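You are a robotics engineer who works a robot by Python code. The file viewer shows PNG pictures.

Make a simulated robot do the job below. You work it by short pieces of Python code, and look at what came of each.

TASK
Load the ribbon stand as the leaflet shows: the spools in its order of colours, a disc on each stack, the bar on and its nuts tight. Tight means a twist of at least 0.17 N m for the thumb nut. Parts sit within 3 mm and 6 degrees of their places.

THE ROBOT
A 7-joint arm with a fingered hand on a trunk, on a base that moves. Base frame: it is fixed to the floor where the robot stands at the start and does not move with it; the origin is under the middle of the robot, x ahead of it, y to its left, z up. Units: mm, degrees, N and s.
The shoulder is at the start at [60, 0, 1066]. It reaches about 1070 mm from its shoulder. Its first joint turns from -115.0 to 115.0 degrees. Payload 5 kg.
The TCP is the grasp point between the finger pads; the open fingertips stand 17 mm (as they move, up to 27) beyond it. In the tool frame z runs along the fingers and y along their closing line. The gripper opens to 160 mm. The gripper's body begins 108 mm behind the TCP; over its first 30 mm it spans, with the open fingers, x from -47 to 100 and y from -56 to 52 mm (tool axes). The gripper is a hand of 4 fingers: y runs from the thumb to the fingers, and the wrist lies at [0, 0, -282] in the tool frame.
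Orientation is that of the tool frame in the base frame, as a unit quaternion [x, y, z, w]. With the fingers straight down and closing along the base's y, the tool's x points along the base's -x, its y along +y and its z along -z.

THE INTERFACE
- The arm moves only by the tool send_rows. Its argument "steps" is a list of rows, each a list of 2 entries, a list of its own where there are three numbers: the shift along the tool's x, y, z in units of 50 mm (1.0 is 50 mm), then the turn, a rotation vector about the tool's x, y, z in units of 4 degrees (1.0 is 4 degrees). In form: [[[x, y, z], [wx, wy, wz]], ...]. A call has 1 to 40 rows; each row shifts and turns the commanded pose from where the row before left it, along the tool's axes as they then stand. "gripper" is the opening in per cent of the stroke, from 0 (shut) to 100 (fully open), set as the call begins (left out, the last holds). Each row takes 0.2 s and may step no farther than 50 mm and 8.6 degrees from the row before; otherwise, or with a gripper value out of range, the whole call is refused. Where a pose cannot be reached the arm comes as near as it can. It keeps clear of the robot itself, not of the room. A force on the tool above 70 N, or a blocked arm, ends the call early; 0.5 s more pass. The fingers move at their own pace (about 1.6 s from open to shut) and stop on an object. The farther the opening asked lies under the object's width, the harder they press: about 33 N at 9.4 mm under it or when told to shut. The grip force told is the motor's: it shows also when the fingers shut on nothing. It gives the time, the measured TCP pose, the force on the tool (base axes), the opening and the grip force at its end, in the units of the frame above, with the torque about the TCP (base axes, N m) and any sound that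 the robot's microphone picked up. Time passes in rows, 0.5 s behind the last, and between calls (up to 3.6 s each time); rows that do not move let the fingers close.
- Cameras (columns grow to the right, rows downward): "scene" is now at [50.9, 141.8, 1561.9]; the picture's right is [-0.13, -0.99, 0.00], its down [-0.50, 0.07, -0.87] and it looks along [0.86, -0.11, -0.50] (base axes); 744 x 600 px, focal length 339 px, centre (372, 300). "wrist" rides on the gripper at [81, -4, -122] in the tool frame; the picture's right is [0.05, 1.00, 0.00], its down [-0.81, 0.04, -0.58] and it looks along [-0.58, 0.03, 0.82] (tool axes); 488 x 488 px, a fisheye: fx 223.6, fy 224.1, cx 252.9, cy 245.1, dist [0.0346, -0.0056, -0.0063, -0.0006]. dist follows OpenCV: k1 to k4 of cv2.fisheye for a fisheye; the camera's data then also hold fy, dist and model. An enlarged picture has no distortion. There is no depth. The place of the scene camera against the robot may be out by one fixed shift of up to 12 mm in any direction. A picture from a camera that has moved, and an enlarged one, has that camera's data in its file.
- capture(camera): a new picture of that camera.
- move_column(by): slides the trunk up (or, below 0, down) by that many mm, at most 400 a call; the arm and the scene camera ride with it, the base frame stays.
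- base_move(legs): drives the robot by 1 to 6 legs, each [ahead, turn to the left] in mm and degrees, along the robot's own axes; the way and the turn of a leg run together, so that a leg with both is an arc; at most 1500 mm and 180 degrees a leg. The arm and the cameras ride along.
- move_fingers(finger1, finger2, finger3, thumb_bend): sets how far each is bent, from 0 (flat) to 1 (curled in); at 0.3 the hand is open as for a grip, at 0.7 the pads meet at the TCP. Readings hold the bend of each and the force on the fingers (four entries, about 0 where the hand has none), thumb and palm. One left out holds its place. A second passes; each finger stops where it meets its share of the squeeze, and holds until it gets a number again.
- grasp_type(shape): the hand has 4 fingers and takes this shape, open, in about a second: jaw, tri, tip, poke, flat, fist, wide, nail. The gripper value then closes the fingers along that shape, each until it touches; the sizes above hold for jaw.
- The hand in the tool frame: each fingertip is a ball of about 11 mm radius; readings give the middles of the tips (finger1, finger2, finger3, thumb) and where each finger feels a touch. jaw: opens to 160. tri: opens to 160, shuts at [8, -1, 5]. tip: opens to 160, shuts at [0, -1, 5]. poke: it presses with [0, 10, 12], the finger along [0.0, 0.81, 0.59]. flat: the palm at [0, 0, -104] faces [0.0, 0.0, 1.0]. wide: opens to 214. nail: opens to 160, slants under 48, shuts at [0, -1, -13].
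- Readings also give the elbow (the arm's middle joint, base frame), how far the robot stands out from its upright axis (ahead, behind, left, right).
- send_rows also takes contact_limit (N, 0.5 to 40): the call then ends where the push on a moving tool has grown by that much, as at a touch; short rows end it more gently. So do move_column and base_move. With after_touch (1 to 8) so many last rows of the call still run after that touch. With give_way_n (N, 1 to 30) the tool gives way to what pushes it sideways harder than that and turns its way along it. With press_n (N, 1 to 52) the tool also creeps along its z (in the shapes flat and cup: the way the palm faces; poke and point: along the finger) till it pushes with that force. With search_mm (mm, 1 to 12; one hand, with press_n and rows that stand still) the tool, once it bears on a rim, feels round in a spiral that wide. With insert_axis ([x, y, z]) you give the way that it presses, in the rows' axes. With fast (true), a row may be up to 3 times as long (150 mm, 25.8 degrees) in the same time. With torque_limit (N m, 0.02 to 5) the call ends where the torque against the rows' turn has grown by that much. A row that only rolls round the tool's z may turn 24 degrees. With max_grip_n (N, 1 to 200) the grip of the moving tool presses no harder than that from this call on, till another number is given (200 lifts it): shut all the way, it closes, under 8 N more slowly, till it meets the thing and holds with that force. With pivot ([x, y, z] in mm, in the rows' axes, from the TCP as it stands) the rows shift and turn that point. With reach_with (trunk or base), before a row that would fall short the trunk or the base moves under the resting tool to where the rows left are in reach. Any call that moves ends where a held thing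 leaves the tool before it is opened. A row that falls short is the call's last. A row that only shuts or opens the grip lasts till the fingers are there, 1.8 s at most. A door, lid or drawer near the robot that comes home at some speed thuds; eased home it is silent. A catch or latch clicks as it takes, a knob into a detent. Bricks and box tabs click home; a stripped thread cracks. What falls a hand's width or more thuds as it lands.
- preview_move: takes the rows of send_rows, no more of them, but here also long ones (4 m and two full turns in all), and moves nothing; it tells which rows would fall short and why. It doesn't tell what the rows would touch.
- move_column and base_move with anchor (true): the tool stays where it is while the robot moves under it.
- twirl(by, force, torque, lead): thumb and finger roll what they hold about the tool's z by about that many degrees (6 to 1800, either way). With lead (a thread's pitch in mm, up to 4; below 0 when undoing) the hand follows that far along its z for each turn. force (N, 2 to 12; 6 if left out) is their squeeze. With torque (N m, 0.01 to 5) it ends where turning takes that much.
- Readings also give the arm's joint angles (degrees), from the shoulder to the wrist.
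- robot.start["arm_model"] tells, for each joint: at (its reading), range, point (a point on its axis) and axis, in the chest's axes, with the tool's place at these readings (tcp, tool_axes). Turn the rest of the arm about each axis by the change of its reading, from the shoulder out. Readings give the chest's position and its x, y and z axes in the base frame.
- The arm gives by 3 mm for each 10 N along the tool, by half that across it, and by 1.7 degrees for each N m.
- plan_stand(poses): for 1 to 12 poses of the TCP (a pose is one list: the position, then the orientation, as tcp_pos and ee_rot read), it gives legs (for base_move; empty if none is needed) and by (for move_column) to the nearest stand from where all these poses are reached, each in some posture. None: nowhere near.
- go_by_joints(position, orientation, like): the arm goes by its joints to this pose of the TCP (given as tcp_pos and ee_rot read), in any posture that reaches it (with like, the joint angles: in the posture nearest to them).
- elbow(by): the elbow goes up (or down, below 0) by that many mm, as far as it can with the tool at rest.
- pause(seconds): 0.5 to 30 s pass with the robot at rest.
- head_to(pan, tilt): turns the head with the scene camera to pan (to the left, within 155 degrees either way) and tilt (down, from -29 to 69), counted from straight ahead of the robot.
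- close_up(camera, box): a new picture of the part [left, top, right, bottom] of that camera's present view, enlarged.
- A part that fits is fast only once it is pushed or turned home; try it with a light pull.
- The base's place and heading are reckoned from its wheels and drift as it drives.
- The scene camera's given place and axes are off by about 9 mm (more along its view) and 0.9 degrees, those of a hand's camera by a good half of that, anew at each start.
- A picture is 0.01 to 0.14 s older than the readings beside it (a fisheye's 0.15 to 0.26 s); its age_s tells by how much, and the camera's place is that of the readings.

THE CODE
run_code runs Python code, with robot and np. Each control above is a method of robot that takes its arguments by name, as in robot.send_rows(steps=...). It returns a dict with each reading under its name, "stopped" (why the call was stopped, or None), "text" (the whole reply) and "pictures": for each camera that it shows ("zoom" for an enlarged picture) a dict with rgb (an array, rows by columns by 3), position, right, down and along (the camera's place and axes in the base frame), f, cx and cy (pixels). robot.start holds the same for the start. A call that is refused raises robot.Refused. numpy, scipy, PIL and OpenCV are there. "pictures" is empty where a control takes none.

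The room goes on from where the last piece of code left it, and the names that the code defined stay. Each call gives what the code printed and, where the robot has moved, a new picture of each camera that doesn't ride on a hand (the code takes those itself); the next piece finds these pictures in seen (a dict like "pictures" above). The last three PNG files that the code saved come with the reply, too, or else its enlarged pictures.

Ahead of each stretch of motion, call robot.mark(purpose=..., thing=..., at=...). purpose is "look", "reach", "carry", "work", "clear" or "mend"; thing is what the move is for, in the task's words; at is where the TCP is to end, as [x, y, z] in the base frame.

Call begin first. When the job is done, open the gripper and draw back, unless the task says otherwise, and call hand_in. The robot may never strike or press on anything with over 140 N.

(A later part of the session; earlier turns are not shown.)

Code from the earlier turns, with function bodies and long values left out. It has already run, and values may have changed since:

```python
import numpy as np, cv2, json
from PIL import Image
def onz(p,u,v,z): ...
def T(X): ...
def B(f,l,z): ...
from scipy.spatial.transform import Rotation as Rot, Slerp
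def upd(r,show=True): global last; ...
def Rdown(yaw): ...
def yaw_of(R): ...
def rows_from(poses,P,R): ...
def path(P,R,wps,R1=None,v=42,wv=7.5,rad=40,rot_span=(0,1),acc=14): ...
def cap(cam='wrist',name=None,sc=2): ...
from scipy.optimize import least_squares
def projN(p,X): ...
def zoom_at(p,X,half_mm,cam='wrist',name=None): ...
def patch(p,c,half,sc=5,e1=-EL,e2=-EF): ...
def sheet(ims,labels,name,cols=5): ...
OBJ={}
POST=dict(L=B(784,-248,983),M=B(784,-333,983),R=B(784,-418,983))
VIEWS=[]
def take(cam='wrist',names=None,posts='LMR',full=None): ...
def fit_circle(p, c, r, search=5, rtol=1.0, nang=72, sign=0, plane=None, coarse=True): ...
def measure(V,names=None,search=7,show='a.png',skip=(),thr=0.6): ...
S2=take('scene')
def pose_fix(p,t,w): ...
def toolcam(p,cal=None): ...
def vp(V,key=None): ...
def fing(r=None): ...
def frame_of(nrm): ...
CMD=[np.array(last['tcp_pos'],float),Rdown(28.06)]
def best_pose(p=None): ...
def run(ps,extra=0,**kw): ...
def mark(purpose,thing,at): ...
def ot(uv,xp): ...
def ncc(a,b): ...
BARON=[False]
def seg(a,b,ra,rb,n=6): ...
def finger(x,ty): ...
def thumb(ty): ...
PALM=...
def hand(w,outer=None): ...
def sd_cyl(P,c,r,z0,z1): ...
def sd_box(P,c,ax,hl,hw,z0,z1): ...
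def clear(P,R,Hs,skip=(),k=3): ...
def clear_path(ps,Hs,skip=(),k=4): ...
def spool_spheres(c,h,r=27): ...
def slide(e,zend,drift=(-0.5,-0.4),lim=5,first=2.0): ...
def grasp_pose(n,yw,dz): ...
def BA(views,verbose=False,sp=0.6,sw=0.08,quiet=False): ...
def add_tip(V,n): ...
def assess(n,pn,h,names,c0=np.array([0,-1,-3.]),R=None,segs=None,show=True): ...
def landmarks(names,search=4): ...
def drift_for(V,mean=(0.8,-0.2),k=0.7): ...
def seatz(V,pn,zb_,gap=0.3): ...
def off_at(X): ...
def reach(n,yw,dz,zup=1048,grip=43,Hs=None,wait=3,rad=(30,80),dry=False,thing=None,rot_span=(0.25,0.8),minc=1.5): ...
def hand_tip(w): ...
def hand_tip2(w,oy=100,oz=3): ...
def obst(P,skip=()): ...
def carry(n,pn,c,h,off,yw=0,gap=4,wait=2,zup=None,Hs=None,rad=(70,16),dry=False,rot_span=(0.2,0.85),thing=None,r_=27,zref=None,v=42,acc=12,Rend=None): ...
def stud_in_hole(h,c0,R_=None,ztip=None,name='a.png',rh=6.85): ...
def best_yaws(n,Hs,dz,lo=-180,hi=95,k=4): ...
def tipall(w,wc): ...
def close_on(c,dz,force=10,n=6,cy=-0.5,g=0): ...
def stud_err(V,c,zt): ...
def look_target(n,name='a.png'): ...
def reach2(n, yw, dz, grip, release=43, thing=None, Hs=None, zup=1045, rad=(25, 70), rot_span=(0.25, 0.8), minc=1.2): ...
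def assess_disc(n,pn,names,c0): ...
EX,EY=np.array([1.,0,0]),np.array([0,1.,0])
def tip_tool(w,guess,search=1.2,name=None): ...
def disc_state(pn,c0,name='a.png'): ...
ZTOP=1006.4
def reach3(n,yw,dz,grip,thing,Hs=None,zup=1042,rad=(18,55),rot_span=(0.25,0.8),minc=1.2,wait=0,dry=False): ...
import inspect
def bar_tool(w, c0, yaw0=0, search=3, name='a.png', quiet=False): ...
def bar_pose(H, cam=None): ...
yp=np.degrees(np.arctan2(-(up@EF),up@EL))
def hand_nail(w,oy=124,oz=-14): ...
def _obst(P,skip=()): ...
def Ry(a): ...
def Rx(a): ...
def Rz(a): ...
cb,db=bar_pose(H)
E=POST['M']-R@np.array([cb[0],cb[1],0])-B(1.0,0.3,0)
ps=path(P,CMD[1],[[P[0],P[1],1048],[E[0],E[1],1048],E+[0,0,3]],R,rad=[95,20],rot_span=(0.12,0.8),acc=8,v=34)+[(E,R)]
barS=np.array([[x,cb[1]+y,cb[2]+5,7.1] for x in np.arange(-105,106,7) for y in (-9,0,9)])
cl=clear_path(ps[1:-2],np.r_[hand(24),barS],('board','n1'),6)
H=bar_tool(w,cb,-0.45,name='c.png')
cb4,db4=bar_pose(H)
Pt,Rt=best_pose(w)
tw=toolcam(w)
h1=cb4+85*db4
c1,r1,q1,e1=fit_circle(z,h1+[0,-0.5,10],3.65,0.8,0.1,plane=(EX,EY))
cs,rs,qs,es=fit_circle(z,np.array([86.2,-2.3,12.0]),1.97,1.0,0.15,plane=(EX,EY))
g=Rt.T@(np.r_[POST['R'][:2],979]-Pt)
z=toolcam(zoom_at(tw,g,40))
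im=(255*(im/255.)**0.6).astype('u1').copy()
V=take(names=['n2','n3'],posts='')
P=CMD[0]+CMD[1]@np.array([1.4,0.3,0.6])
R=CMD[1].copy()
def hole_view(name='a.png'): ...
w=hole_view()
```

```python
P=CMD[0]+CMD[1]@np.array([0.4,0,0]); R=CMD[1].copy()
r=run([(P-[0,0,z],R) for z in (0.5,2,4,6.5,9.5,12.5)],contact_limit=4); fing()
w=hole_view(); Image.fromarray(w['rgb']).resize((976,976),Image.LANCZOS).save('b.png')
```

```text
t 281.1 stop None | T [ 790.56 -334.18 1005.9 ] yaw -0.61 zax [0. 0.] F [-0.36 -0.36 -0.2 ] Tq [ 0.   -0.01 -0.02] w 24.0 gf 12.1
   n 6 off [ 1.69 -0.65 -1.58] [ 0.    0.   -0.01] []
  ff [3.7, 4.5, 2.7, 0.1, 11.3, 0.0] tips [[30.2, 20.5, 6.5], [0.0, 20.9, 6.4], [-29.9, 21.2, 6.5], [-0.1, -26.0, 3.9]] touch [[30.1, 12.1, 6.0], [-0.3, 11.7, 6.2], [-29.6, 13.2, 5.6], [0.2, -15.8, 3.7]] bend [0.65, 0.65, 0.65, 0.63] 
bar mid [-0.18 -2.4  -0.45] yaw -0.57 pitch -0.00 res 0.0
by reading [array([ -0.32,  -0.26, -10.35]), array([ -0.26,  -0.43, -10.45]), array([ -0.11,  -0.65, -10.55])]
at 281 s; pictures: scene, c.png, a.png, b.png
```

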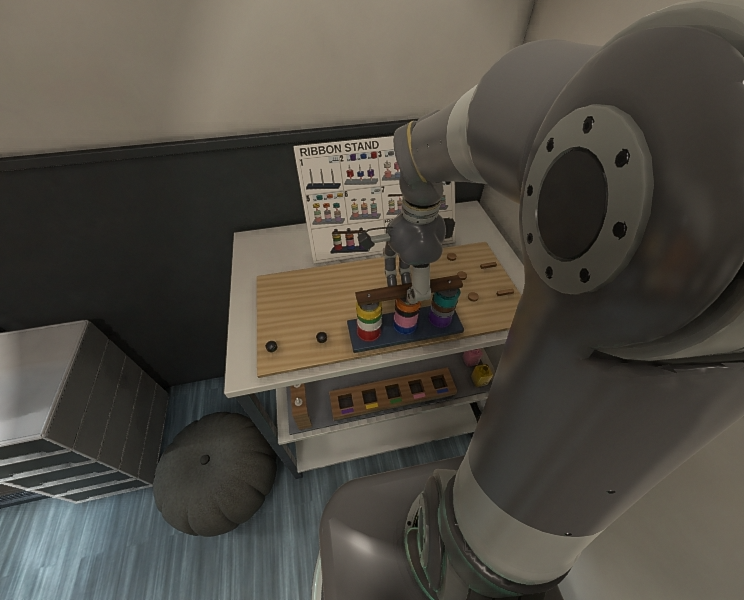

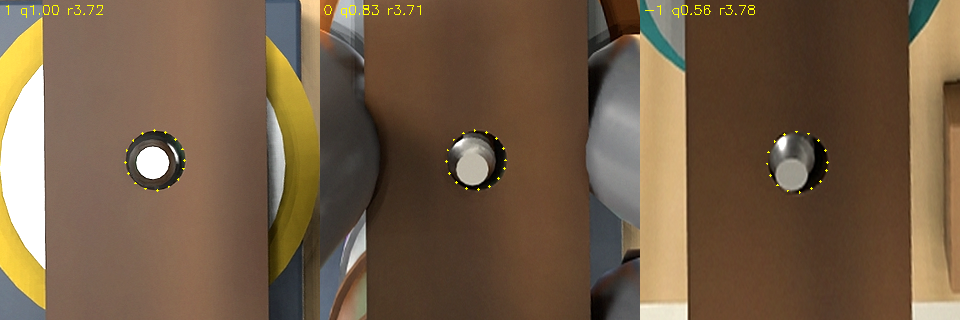

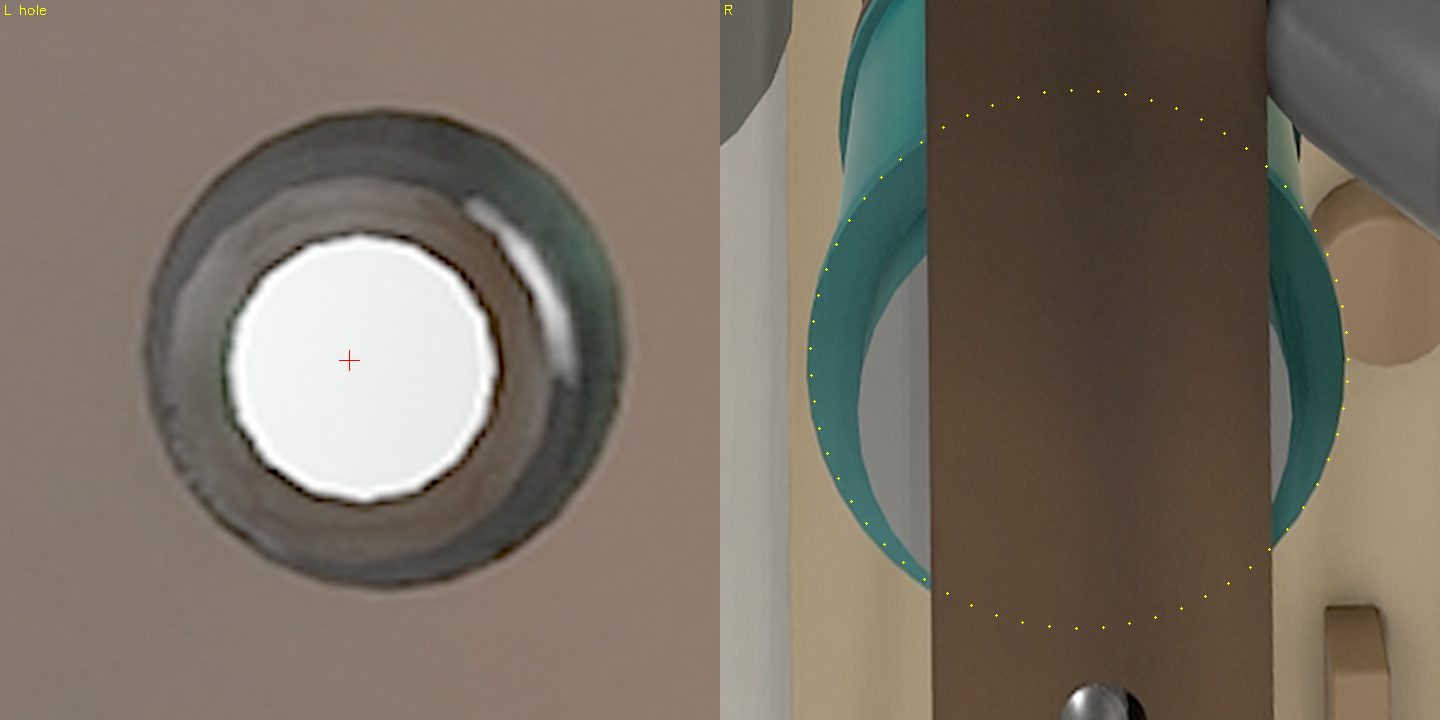

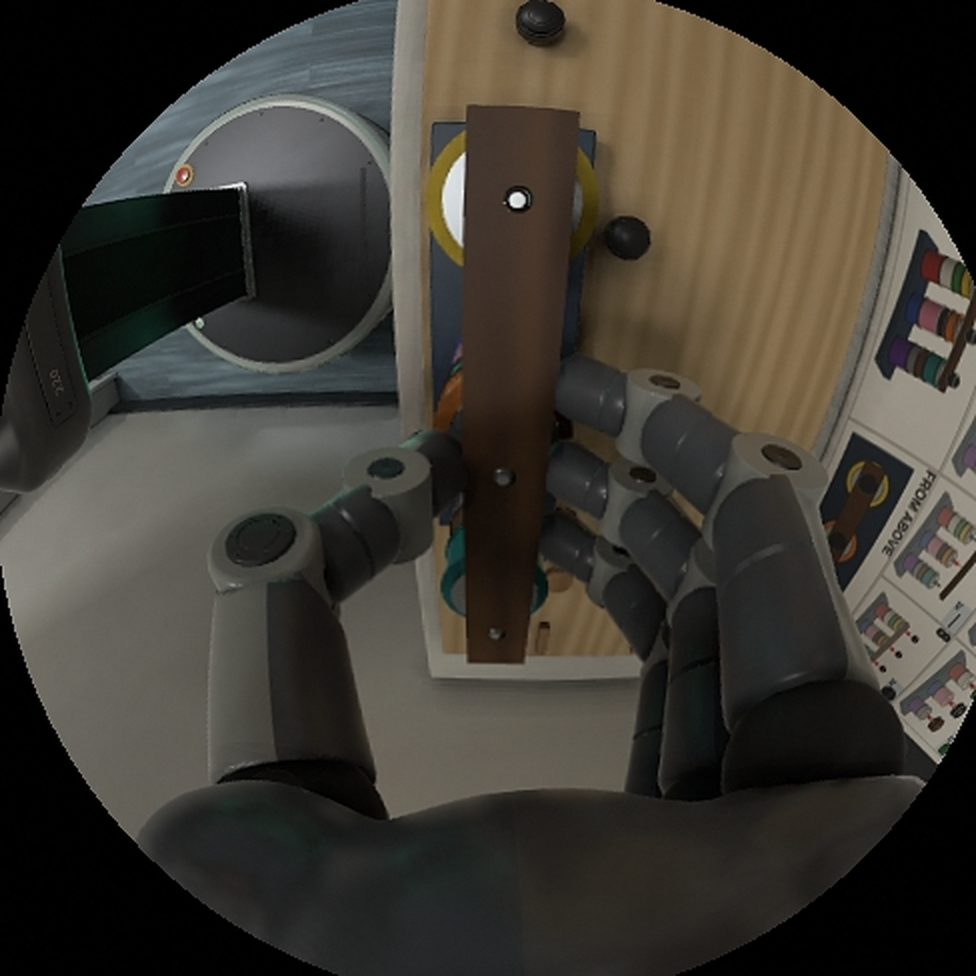

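```python
P=CMD[0]-[0,0,2.6]; R=CMD[1].copy()
r=run([(P,R)]); fing()
mark('clear','bar',P)
r=run([(P,R)],extra=1,gripper=28); fing()
w=cap('wrist','b.png'); H=bar_tool(w,np.array([0,-2.4,8.5]),-0.5,name='c.png'); cb5,db5=bar_pose(H)
Pt,Rt=best_pose(w); print([T(Pt+Rt@(cb5+k*85*db5)) for k in(1,0,-1)])
s=cap('scene'); zs=zoom_at(pose_fix(s,S2['d'][:3],S2['d'][3:]),np.r_[POST['M'][:2],960],125,'scene','a.png')
```

```text
t 281.7 stop None | T [ 791.96 -335.14 1001.1 ] yaw -0.61 zax [0. 0.] F [ 0.86  0.02 -0.3 ] Tq [-0.   -0.02 -0.03] w 24.0 gf 12.2
   n 1 off [ 3.09 -1.61 -3.78] [ 0.    0.   -0.01] []
  ff [3.8, 4.6, 2.8, 0.1, 11.3, 0.0] tips [[30.2, 20.5, 6.5], [0.0, 20.9, 6.4], [-29.9, 21.2, 6.5], [-0.1, -26.0, 3.9]] touch [[29.8, 12.5, 5.5], [-0.1, 11.5, 5.9], [-30.2, 12.3, 6.2], [-0.3, -16.0, 4.3]] bend [0.65, 0.65, 0.65, 0.63] 
t 283.0 stop None | T [ 792.1  -335.12 1001.  ] yaw -0.61 zax [0. 0.] F [-0.86 -0.02 -0.5 ] Tq [ 0.    0.   -0.01] w 45.0 gf 0.0
   n 2 off [ 3.23 -1.58 -3.88] [ 0.    0.   -0.01] []
  ff [0.0, 0.0, 0.0, 0.1, 0.0, 0.1] tips [[30.5, 31.3, 6.1], [0.3, 32.8, 7.5], [-29.8, 33.4, 6.7], [-0.5, -35.6, 3.6]] touch None bend [0.59, 0.59, 0.59, 0.58] 
1 [84.78 -3.32  8.5 ] 4.0 0.8472222222222222
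0 [-2.85 -0.75  8.5 ] 3.25 0.3611111111111111
-1 [-88.1   -0.75   8.5 ] 3.01 0.5694444444444444
bar mid [-0.09  0.17  7.81] yaw -2.37 pitch 0.00 res 0.0
[array([ 788.46, -250.12,  993.25]), array([ 791.15, -335.08,  993.12]), array([ 793.84, -420.04,  992.99])]
at 283 s; pictures: scene, b.png, c.png, a.png
```

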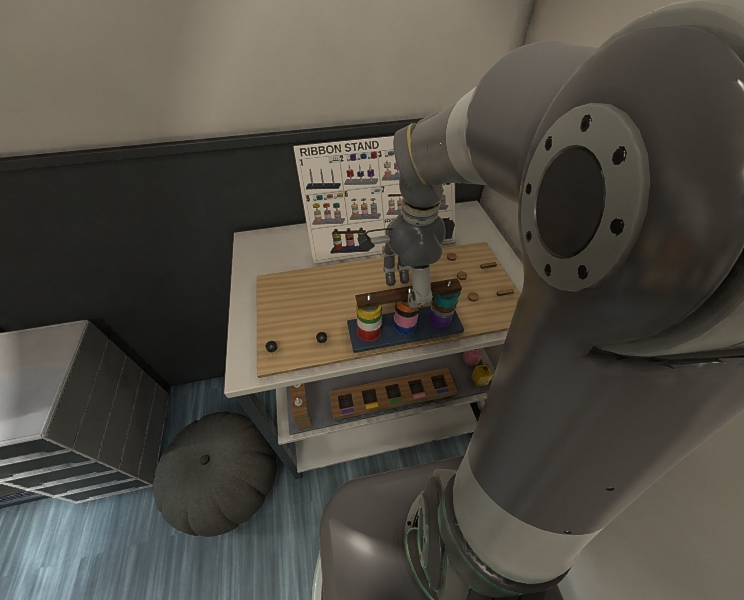

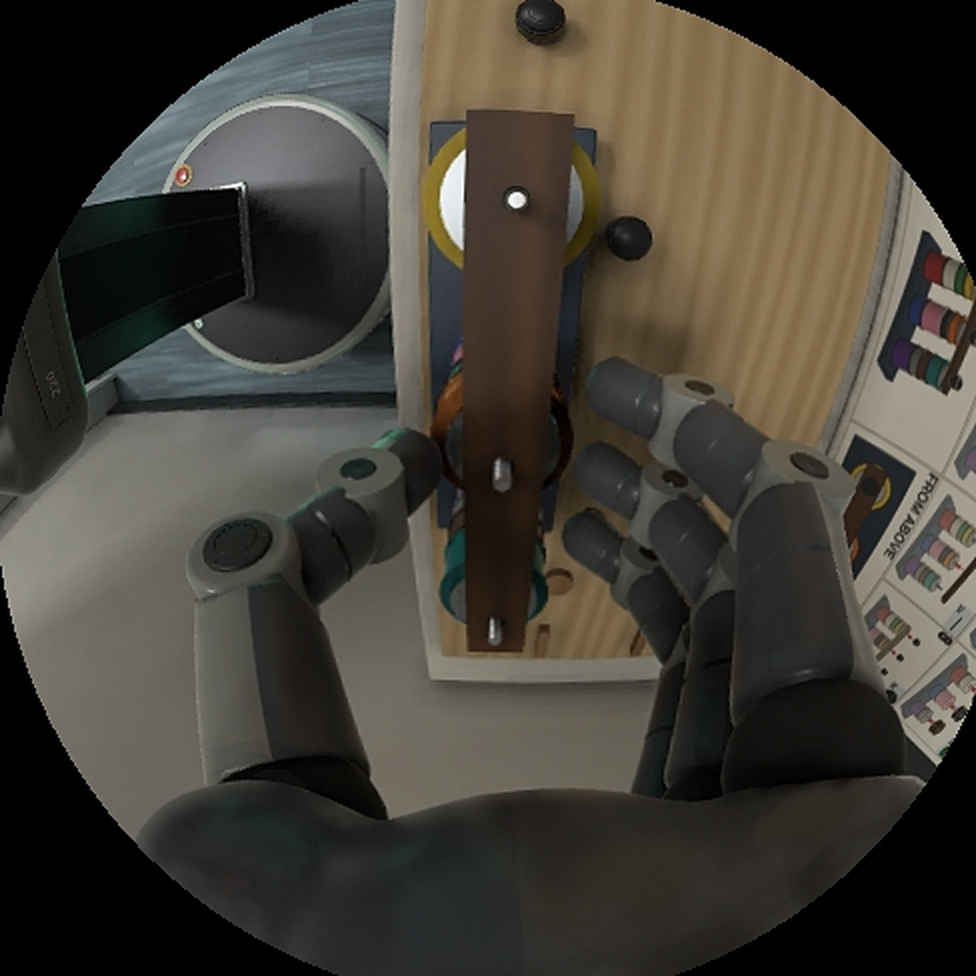

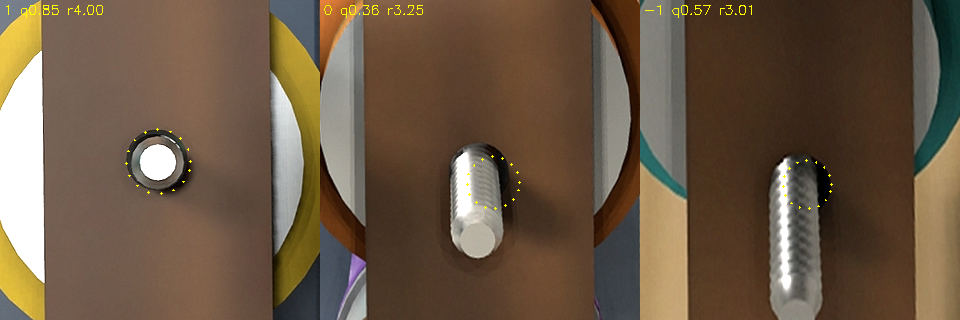

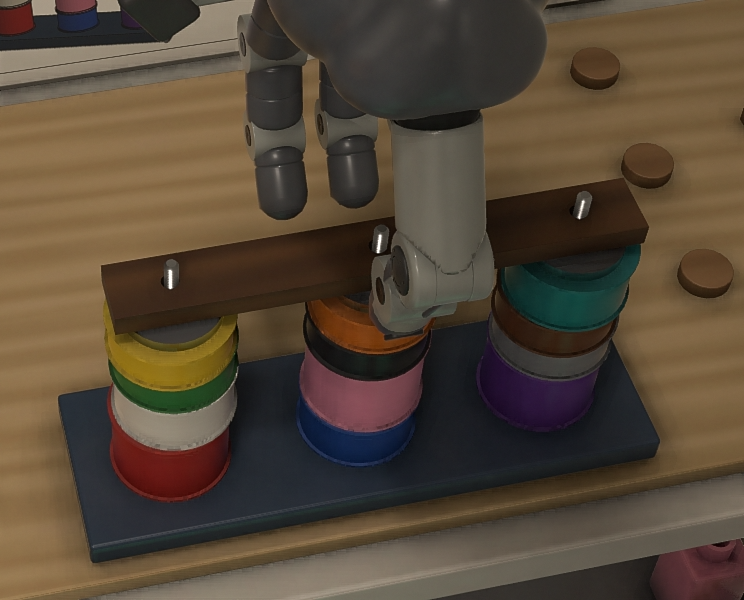

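```python
BARON[0]=True; CMD[0]=CMD[0]-[0,0,2.5]
print(PALM.round(0))
X=OBJ['n3']['X']
for yw in (-85,-80,-75,-70,-65,-60):
    R=Rdown(yw); G=np.r_[X[:2],863.6+18.6]+R[:,1]*1.5
    print(yw,clear(G,R,tipall(35,22),('n3','board'),5))
for yw in (-30,-15,0,15):
    R=Rdown(yw); G=np.r_[OBJ['n2']['X'][:2],863.6+18.6]+R[:,1]*1.5
    print('n2',yw,clear(G,R,tipall(35,22),('n2','board'),4))
```

```text
[[ -42.  -51. -110.    6.]
 [ -34.  -51. -110.    6.]
 [ -27.  -51. -110.    6.]
 [ -19.  -51. -110.    6.]
 [ -11.  -51. -110.    6.]
 [  -4.  -51. -110.    6.]
 [   4.  -51. -110.    6.]
 [  11.  -51. -110.    6.]
 [  19.  -51. -110.    6.]
 [  27.  -51. -110.    6.]
 [  34.  -51. -110.    6.]
 [  42.  -51. -110.    6.]
 [ -42.  -43. -110.    6.]
 [ -34.  -43. -110.    6.]
 [ -27.  -43. -110.    6.]
 [ -19.  -43. -110.    6.]
 [ -11.  -43. -110.    6.]
 [  -4.  -43. -110.    6.]
 [   4.  -43. -110.    6.]
 [  11.  -43. -110.    6.]
 [  19.  -43. -110.    6.]
 [  27.  -43. -110.    6.]
 [  34.  -43. -110.    6.]
 [  42.  -43. -110.    6.]
 [ -42.  -36. -110.    6.]
 [ -34.  -36. -110.    6.]
 [ -27.  -36. -110.    6.]
 [ -19.  -36. -110.    6.]
 [ -11.  -36. -110.    6.]
 [  -4.  -36. -110.    6.]
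 [   4.  -36. -110.    6.]
 [  11.  -36. -110.    6.]
 [  19.  -36. -110.    6.]
 [  27.  -36. -110.    6.]
 [  34.  -36. -110.    6.]
 [  42.  -36. -110.    6.]
 [ -42.  -28. -110.    6.]
 [ -34.  -28. -110.    6.]
 [ -27.  -28. -110.    6.]
 [ -19.  -28. -110.    6.]
 [ -11.  -28. -110.    6.]
 [  -4.  -28. -110.    6.]
 [   4.  -28. -110.    6.]
 [  11.  -28. -110.    6.]
 [  19.  -28. -110.    6.]
 [  27.  -28. -110.    6.]
 [  34.  -28. -110.    6.]
 [  42.  -28. -110.    6.]
 [ -42.  -21. -110.    6.]
 [ -34.  -21. -110.    6.]
 [ -27.  -21. -110.    6.]
 [ -19.  -21. -110.    6.]
 [ -11.  -21. -110.    6.]
 [  -4.  -21. -110.    6.]
 [   4.  -21. -110.    6.]
 [  11.  -21. -110.    6.]
 [  19.  -21. -110.    6.]
 [  27.  -21. -110.    6.]
 [  34.  -21. -110.    6.]
 [  42.  -21. -110.    6.]
 [ -42.  -13. -110.    6.]
 [ -34.  -13. -110.    6.]
 [ -27.  -13. -110.    6.]
 [ -19.  -13. -110.    6.]
 [ -11.  -13. -110.    6.]
 [  -4.  -13. -110.    6.]
 [   4.  -13. -110.    6.]
 [  11.  -13. -110.    6.]
 [  19.  -13. -110.    6.]
 [  27.  -13. -110.    6.]
 [  34.  -13. -110.    6.]
 [  42.  -13. -110.    6.]
 [ -42.   -6. -110.    6.]
 [ -34.   -6. -110.    6.]
 [ -27.   -6. -110.    6.]
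 [ -19.   -6. -110.    6.]
 [ -11.   -6. -110.    6.]
 [  -4.   -6. -110.    6.]
 [   4.   -6. -110.    6.]
 [  11.   -6. -110.    6.]
 [  19.   -6. -110.    6.]
 [  27.   -6. -110.    6.]
 [  34.   -6. -110.    6.]
 [  42.   -6. -110.    6.]
 [ -42.    2. -110.    6.]
 [ -34.    2. -110.    6.]
 [ -27.    2. -110.    6.]
 [ -19.    2. -110.    6.]
 [ -11.    2. -110.    6.]
 [  -4.    2. -110.    6.]
 [   4.    2. -110.    6.]
 [  11.    2. -110.    6.]
 [  19.    2. -110.    6.]
 [  27.    2. -110.    6.]
 [  34.    2. -110.    6.]
 [  42.    2. -110.    6.]
 [ -42.    9. -110.    6.]
 [ -34.    9. -110.    6.]
 [ -27.    9. -110.    6.]
 [ -19.    9. -110.    6.]
 [ -11.    9. -110.    6.]
 [  -4.    9. -110.    6.]
 [   4.    9. -110.    6.]
 [  11.    9. -110.    6.]
 [  19.    9. -110.    6.]
 [  27.    9. -110.    6.]
 [  34.    9. -110.    6.]
 [  42.    9. -110.    6.]
 [ -42.   17. -110.    6.]
 [ -34.   17. -110.    6.]
 [ -27.   17. -110.    6.]
 [ -19.   17. -110.    6.]
 [ -11.   17. -110.    6.]
 [  -4.   17. -110.    6.]
 [   4.   17. -110.    6.]
 [  11.   17. -110.    6.]
 [  19.   17. -110.    6.]
 [  27.   17. -110.    6.]
 [  34.   17. -110.    6.]
 [  42.   17. -110.    6.]
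 [ -42.   24. -110.    6.]
 [ -34.   24. -110.    6.]
 [ -27.   24. -110.    6.]
 [ -19.   24. -110.    6.]
 [ -11.   24. -110.    6.]
 [  -4.   24. -110.    6.]
 [   4.   24. -110.    6.]
 [  11.   24. -110.    6.]
 [  19.   24. -110.    6.]
 [  27.   24. -110.    6.]
 [  34.   24. -110.    6.]
 [  42.   24. -110.    6.]
 [ -42.   32. -110.    6.]
 [ -34.   32. -110.    6.]
 [ -27.   32. -110.    6.]
 [ -19.   32. -110.    6.]
 [ -11.   32. -110.    6.]
 [  -4.   32. -110.    6.]
 [   4.   32. -110.    6.]
 [  11.   32. -110.    6.]
 [  19.   32. -110.    6.]
 [  27.   32. -110.    6.]
 [  34.   32. -110.    6.]
 [  42.   32. -110.    6.]
 [ -42.   39. -110.    6.]
 [ -34.   39. -110.    6.]
 [ -27.   39. -110.    6.]
 [ -19.   39. -110.    6.]
 [ -11.   39. -110.    6.]
 [  -4.   39. -110.    6.]
 [   4.   39. -110.    6.]
 [  11.   39. -110.    6.]
 [  19.   39. -110.    6.]
 [  27.   39. -110.    6.]
 [  34.   39. -110.    6.]
 [  42.   39. -110.    6.]
 [ -42.   47. -110.    6.]
 [ -34.   47. -110.    6.]
 [ -27.   47. -110.    6.]
 [ -19.   47. -110.    6.]
 [ -11.   47. -110.    6.]
 [  -4.   47. -110.    6.]
 [   4.   47. -110.    6.]
 [  11.   47. -110.    6.]
 [  19.   47. -110.    6.]
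 [  27.   47. -110.    6.]
 [  34.   47. -110.    6.]
 [  42.   47. -110.    6.]
 [  50.  -16. -114.    6.]
 [  50.   -8. -114.    6.]
 [  50.    0. -114.    6.]
 [  50.    8. -114.    6.]
 [  58.  -16. -114.    6.]
 [  58.   -8. -114.    6.]
 [  58.    0. -114.    6.]
 [  58.    8. -114.    6.]
 [  65.  -16. -114.    6.]
 [  65.   -8. -114.    6.]
 [  65.    0. -114.    6.]
 [  65.    8. -114.    6.]
 [  72.  -16. -114.    6.]
 [  72.   -8. -114.    6.]
 [  72.    0. -114.    6.]
 [  72.    8. -114.    6.]
 [  80.  -16. -114.    6.]
 [  80.   -8. -114.    6.]
 [  80.    0. -114.    6.]
 [  80.    8. -114.    6.]
 [  88.  -16. -114.    6.]
 [  88.   -8. -114.    6.]
 [  88.    0. -114.    6.]
 [  88.    8. -114.    6.]
 [  95.  -16. -114.    6.]
 [  95.   -8. -114.    6.]
 [  95.    0. -114.    6.]
 [  95.    8. -114.    6.]]
-85 [(-5.8, 'base'), (1.2, 'stackM'), (2.2, 'baron'), (2.5, 'stackL'), (13.7, 'postL')]
-80 [(-1.0, 'baron'), (2.2, 'stackL'), (2.9, 'base'), (6.7, 'stackM'), (12.1, 'postL')]
-75 [(-5.7, 'baron'), (2.2, 'stackL'), (6.4, 'base'), (10.0, 'postL'), (11.6, 'stackM')]
-70 [(-8.4, 'baron'), (2.2, 'stackL'), (4.0, 'base'), (7.4, 'postL'), (16.4, 'stackM')]
-65 [(-8.4, 'baron'), (1.7, 'base'), (2.2, 'stackL'), (4.9, 'postL'), (20.1, 'stackM')]
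-60 [(-8.4, 'baron'), (-0.3, 'base'), (1.5, 'postL'), (2.2, 'stackL'), (22.6, 'stackM')]
n2 -30 [(22.5, 'baron'), (23.3, 'n3'), (23.5, 'base'), (26.3, 'stackL')]
n2 -15 [(31.4, 'baron'), (33.9, 'stackL'), (39.5, 'base'), (48.3, 'n3')]
n2 0 [(34.9, 'stackL'), (35.1, 'baron'), (50.0, 'base'), (54.6, 'postL')]
n2 15 [(26.1, 'baron'), (29.0, 'stackL'), (41.8, 'base'), (48.4, 'postL')]
at 283 s; pictures: none, as the robot has not moved
```

```python
PALM=np.array([[x,y,-118,14] for x in np.linspace(-36,36,9) for y in np.linspace(-42,40,9) if (y>10 or np.hypot(x/36,(y-5)/47)<=1.02)]+[[x,0,-122,18] for x in np.arange(45,85,8)]+[[0,0,-150,52]])
def hand_tip(w):
    ty=w/2+10.6
    def out(x): return np.r_[seg((x,123,-14),(x,104,-35),11,13.5,4),seg((x,104,-35),(x,77,-65),13.5,15,5),seg((x,77,-65),(x,42,-112),15,15,6)]
    return np.r_[out(30),finger(0,ty),out(-30),thumb(ty+2),PALM]
X=OBJ['n3']['X']; R=Rdown(-75); G=np.r_[X[:2],863.6+18.6]+R[:,1]*1.5-B(1.3,0.4,0); U=G+[0,0,26]
P=CMD[0]
ps=path(P,CMD[1],[[P[0],P[1],1046],[G[0],G[1],1046],U],R,rad=[22,45],rot_span=(0.14,0.6),acc=12,wv=8.4)
print(len(ps),clear(P,CMD[1],hand_tip(160)),clear_path(ps,hand_tip(35),(),5),clear_path(ps[:7],hand_tip(100),(),3),clear(G,R,tipall(35,22),('n3','board'),4)); print(robot.preview_move(steps=rows_from(ps,*CMD))['text'][:30])
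```

```text
22 [(53.8, 'stackM'), (59.4, 'baron'), (63.6, 'postM')] [(3.2, 'baron'), (4.6, 'stackM'), (13.5, 'postM'), (17.0, 'n3'), (18.1, 'stackL')] [(27.2, 'stackM'), (35.2, 'baron'), (39.3, 'postL')] [(4.6, 'baron'), (5.2, 'base'), (6.9, 'stackL'), (10.3, 'stackM')]
every row is in reach
fingerti
at 283 s; pictures: scene
```

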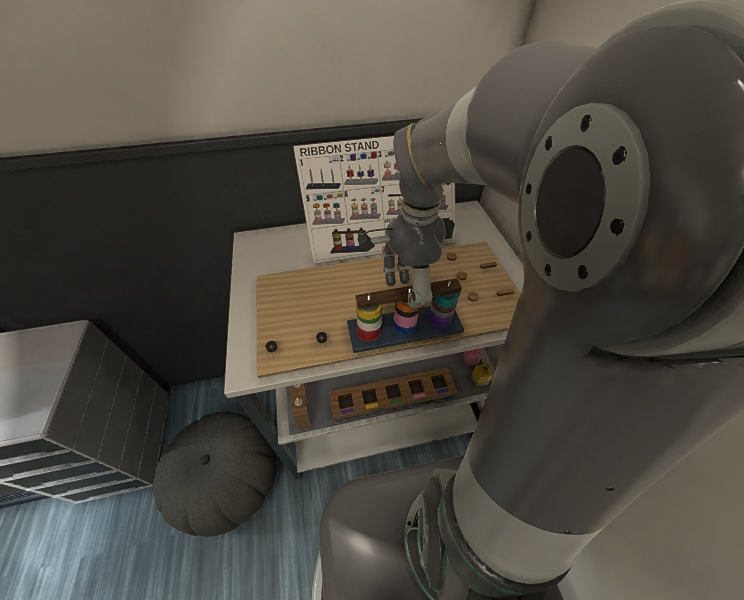

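```python
def timed(P,R,wps,R1,n,r0,r1,rad=40,ease=3):
    # n rows along the rounded path; the turn runs evenly from row r0 to row r1
    dense=[p for p,_ in path(P,R,wps,R,v=np.sum(np.linalg.norm(np.diff(np.array([P]+list(wps)),axis=0),axis=1))/38,acc=1e3,rad=rad)]
    dense=np.array([P]+dense); S=np.r_[0,np.cumsum(np.linalg.norm(np.diff(dense,axis=0),axis=1))]
    k=np.arange(1,n+1)-0.5; prof=np.minimum(np.minimum(k,n-k)/ease+0.15,1); u=np.cumsum(prof)/prof.sum()*S[-1]
    rv=Rot.from_matrix(R.T@R1).as_rotvec()
    return [(np.array([np.interp(x,S,dense[:,j]) for j in range(3)]),R@Rot.from_rotvec(rv*np.clip((i+1-r0)/(r1-r0),0,1)).as_matrix()) for i,x in enumerate(u)]
pa=timed(P,CMD[1],[[P[0],P[1],1046],[G[0],G[1],1046],[G[0],G[1],1010]],R,10,1,10,rad=[25,34],ease=1.5)
pb=[(np.r_[G[:2],z],R) for z in (985,955,930,914,U[2])]
ps=pa+pb
print([tuple(int(x) for x in T(p))+(int(yaw_of(r_)),) for p,r_ in ps])
cl=clear_path(ps[2:],hand_tip(35),(),5); print(clear_path(ps[:4],hand_tip(120),(),3),clear_path(ps[3:7],hand_tip(70),(),3))
best={}
for p,r_ in ps[3:]:
    for a,n in clear(p,r_,hand_tip(35),(),6): best[n]=min(best.get(n,1e9),a)
print(best); assert min(best.values())>6
mark('reach','thumb nut behind the stand',G)
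r=upd(robot.grasp_type(shape='tip'))
r=run(ps,extra=1,gripper=22); fing()
w=cap('wrist','b.png')
```

```text
[(788, -333, 1010, 0), (789, -333, 1027, -8), (795, -327, 1041, -17), (806, -315, 1045, -25), (817, -303, 1046, -33), (829, -290, 1046, -41), (841, -278, 1043, -50), (850, -268, 1034, -58), (854, -264, 1018, -66), (854, -264, 1010, -75), (854, -264, 985, -75), (854, -264, 955, -75), (854, -264, 930, -75), (854, -264, 914, -75), (854, -264, 908, -75)]
[(36.7, 'stackM'), (45.2, 'baron'), (53.3, 'postL')] [(19.8, 'baron'), (22.4, 'stackM'), (23.3, 'postL')]
{'postM': 34.5, 'baron': 22.2, 'stackM': 13.8, 'postL': 23.6, 'stackL': 18.1, 'stackR': 37.0, 'postR': 63.6, 'n3': 17.0, 'base': 18.4}
t 283.9 stop None | T [ 792.1  -335.12 1001.  ] yaw -0.61 zax [0.1  0.05] F [-0.16  0.47 -0.2 ] Tq [ 0.01  0.   -0.01] w 159.1 gf 0.0
t 287.3 stop None | T [ 856.38 -264.6   906.9 ] yaw -75.01 zax [0.04 0.23] F [ 0.73  0.35 -0.4 ] Tq [ 0.01 -0.03  0.  ] w 36.5 gf 0.1
   n 16 off [ 1.95  0.02 -1.3 ] [ 0.23 -0.04 -0.01] []
  ff [0.0, 0.1, 0.0, 0.0, 0.0, 0.0] tips [[30.6, 122.1, -13.2], [0.1, 27.8, 5.6], [-29.8, 122.2, -12.7], [0.2, -31.0, 4.2]] touch None bend [0.03, 0.61, 0.03, 0.61]
at 287 s; pictures: scene, b.png
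```

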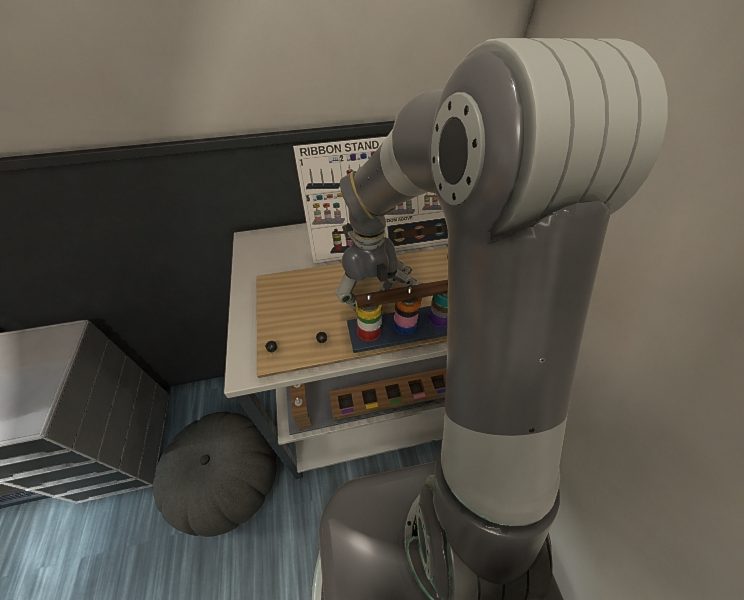

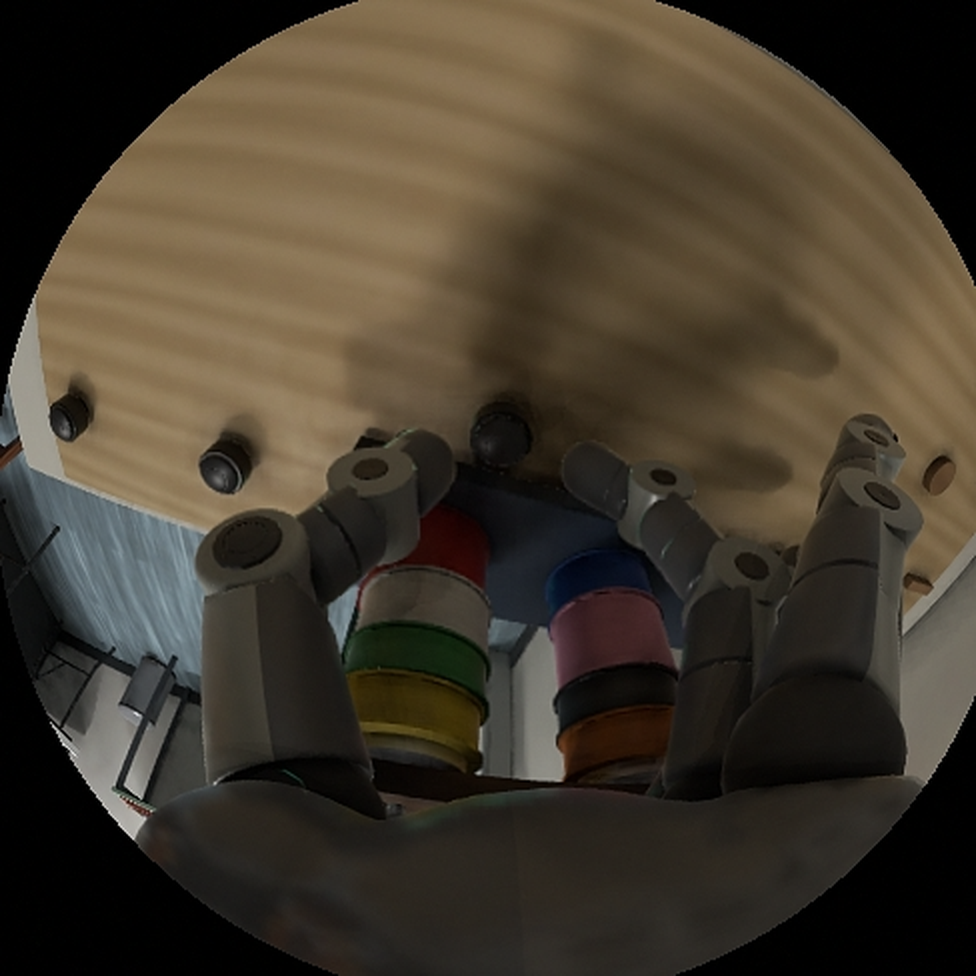

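```python
Pt,Rt=best_pose(w); g=Rt.T@(np.r_[OBJ['n3']['X'][:2],863.6]-Pt); print(g)
tw=toolcam(w); z=toolcam(zoom_at(tw,g-[0,0,11],18))
def enh(z,gam=0.5):
    a=z['rgb'].astype('f4'); a=a/np.percentile(a,99.5); return (255*np.clip(a,0,1)**gam).astype('u1')
Image.fromarray(enh(z)).resize((976,976),Image.LANCZOS).save('a.png'); print(z['f'],z['position'])
s=cap('scene'); zs=zoom_at(pose_fix(s,S2['d'][:3],S2['d'][3:]),B(830,-262,1000),80,'scene','c.png')
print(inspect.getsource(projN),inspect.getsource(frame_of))
```

```text
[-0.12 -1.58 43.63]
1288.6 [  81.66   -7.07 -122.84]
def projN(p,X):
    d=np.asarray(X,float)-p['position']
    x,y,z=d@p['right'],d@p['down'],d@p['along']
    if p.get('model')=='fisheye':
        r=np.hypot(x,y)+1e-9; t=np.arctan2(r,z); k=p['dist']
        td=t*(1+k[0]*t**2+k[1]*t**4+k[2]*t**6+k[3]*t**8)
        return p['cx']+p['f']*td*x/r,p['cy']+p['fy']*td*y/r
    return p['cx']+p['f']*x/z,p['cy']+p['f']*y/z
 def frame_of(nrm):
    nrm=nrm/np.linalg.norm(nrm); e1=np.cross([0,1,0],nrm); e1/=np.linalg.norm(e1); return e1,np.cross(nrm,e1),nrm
at 287 s; pictures: a.png, c.png
```

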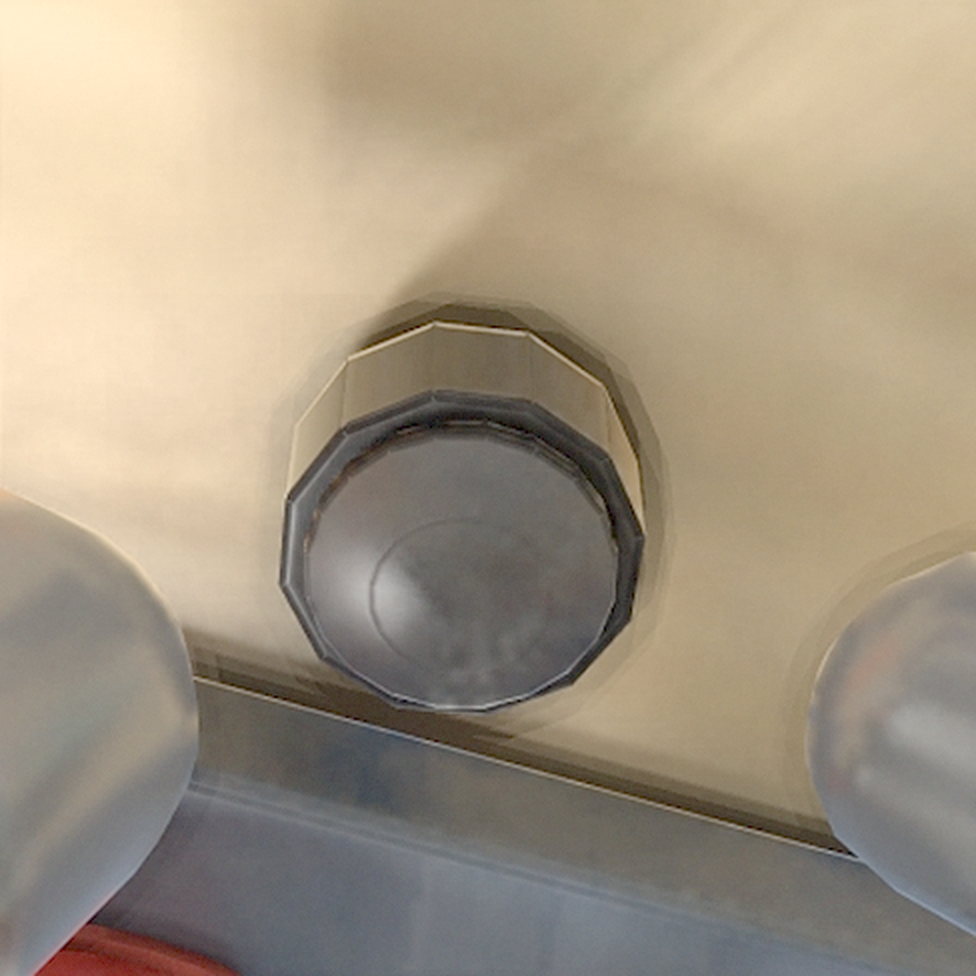

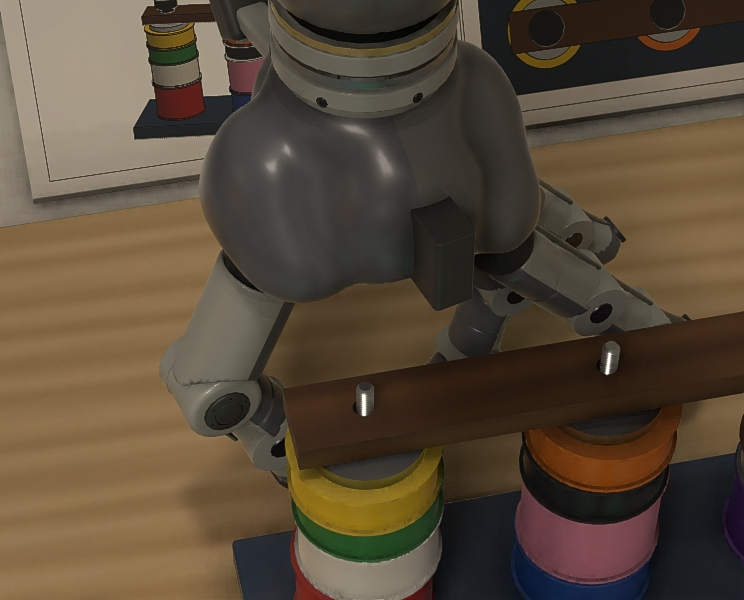

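```python
bot=np.array([(348,359),(434,321),(525,333),(603,388)])/2-0.25
top=np.array([(280,585),(285,500),(345,432),(436,390),(527,398),(609,455),(643,537),(632,620)])/2-0.25
def res(x):
    o=[]
    for pts,k0,dz in ((bot,0,0),(top,-2,x[4])):
        t=x[2]+np.radians(30)*(k0+np.arange(len(pts))); P=np.c_[x[0]+x[3]*np.cos(t),x[1]+x[3]*np.sin(t),np.full(len(t),g[2]-dz)]
        o.append((np.array(projN(z,P)).T-pts).ravel())
    return np.concatenate(o)
s_=least_squares(res,[0,-1.5,np.radians(-40),12.2,14]); print(s_.x,np.degrees(s_.x[2]),np.abs(s_.fun).max())
c=np.array([s_.x[0],s_.x[1],g[2]])
for r0,hs in((5.8,(19,20,21)),(10.3,(15,16,17,18))):
    for h in hs:
        cc,rr,q,e=fit_circle(z,c-[0,0,h],r0,1.5,0.3,plane=(EX,EY)); print(r0,h,(cc-c)[:2].round(2),round(rr,2),round(q,2))
```

```text
[-4.69 -3.19 -0.72 12.69 10.91] -41.421559659412495 2.2360282948979204
5.8 19 [-1.46  1.73] 5.57 0.49
5.8 20 [-1.48  0.32] 5.39 0.44
5.8 21 [-1.2   1.44] 5.46 0.35
10.3 15 [ 0.86 -0.06] 10.43 0.78
10.3 16 [ 1.44 -0.09] 10.36 0.79
10.3 17 [ 2.   -0.09] 10.3 0.79
10.3 18 [ 0.16 -0.68] 10.28 0.32
at 287 s; pictures: none, as the robot has not moved
```

```python
def res(x,ztop=g[2]-15.0):
    o=[]
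    for pts,k0,dz in ((bot,0,x[4]),(top,-2,0)):
        t=x[2]+np.radians(30)*(k0+np.arange(len(pts))); P=np.c_[x[0]+x[3]*np.cos(t),x[1]+x[3]*np.sin(t),np.full(len(t),ztop+dz)]
        o.append((np.array(projN(z,P)).T-pts).ravel())
    return np.concatenate(o)
top=np.array([(280,585),(285,500),(345,432),(436,390),(527,398),(609,455),(643,537),(632,620)])/2-0.25
s_=least_squares(res,[0,-1.5,np.radians(-40),12.2,14],loss='soft_l1'); print(s_.x,np.degrees(s_.x[2]),s_.fun.round(1))
im=np.ascontiguousarray(cv2.resize(enh(z),(976,976),interpolation=cv2.INTER_LANCZOS4)); x=s_.x
t=x[2]+np.radians(30)*np.arange(12)
for dz in (0,x[4]):
    u,v=projN(z,np.c_[x[0]+x[3]*np.cos(t),x[1]+x[3]*np.sin(t),np.full(12,g[2]-15+dz)])
    for a,b in zip(u,v): cv2.circle(im,(int(a*2+0.5),int(b*2+0.5)),3,(255,0,0),-1)
Image.fromarray(im).save('a.png')
z2=toolcam(zoom_at(tw,Rt.T@(np.r_[OBJ['n1']['X'][:2],874]-Pt),20)); Image.fromarray(enh(z2,0.7)).resize((732,732),Image.LANCZOS).save('b.png')
z2=toolcam(zoom_at(tw,Rt.T@(np.r_[OBJ['n2']['X'][:2],874]-Pt),20)); Image.fromarray(enh(z2,0.7)).resize((732,732),Image.LANCZOS).save('c.png')
```

```text
[-2.44 -3.3  -0.72 12.37 10.66] -41.41445715676633 [-0.2 -0.2 -0.2  1.3  1.4  0.2 -0.3 -1.5 -0.3 -0.3  0.5 -0.  -1.7 -1.6 -2.   1.2  2.1  2.3  0.2  0.5  1.1 -0.6 -0.5 -0.7]
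at 287 s; pictures: a.png, b.png, c.png
```

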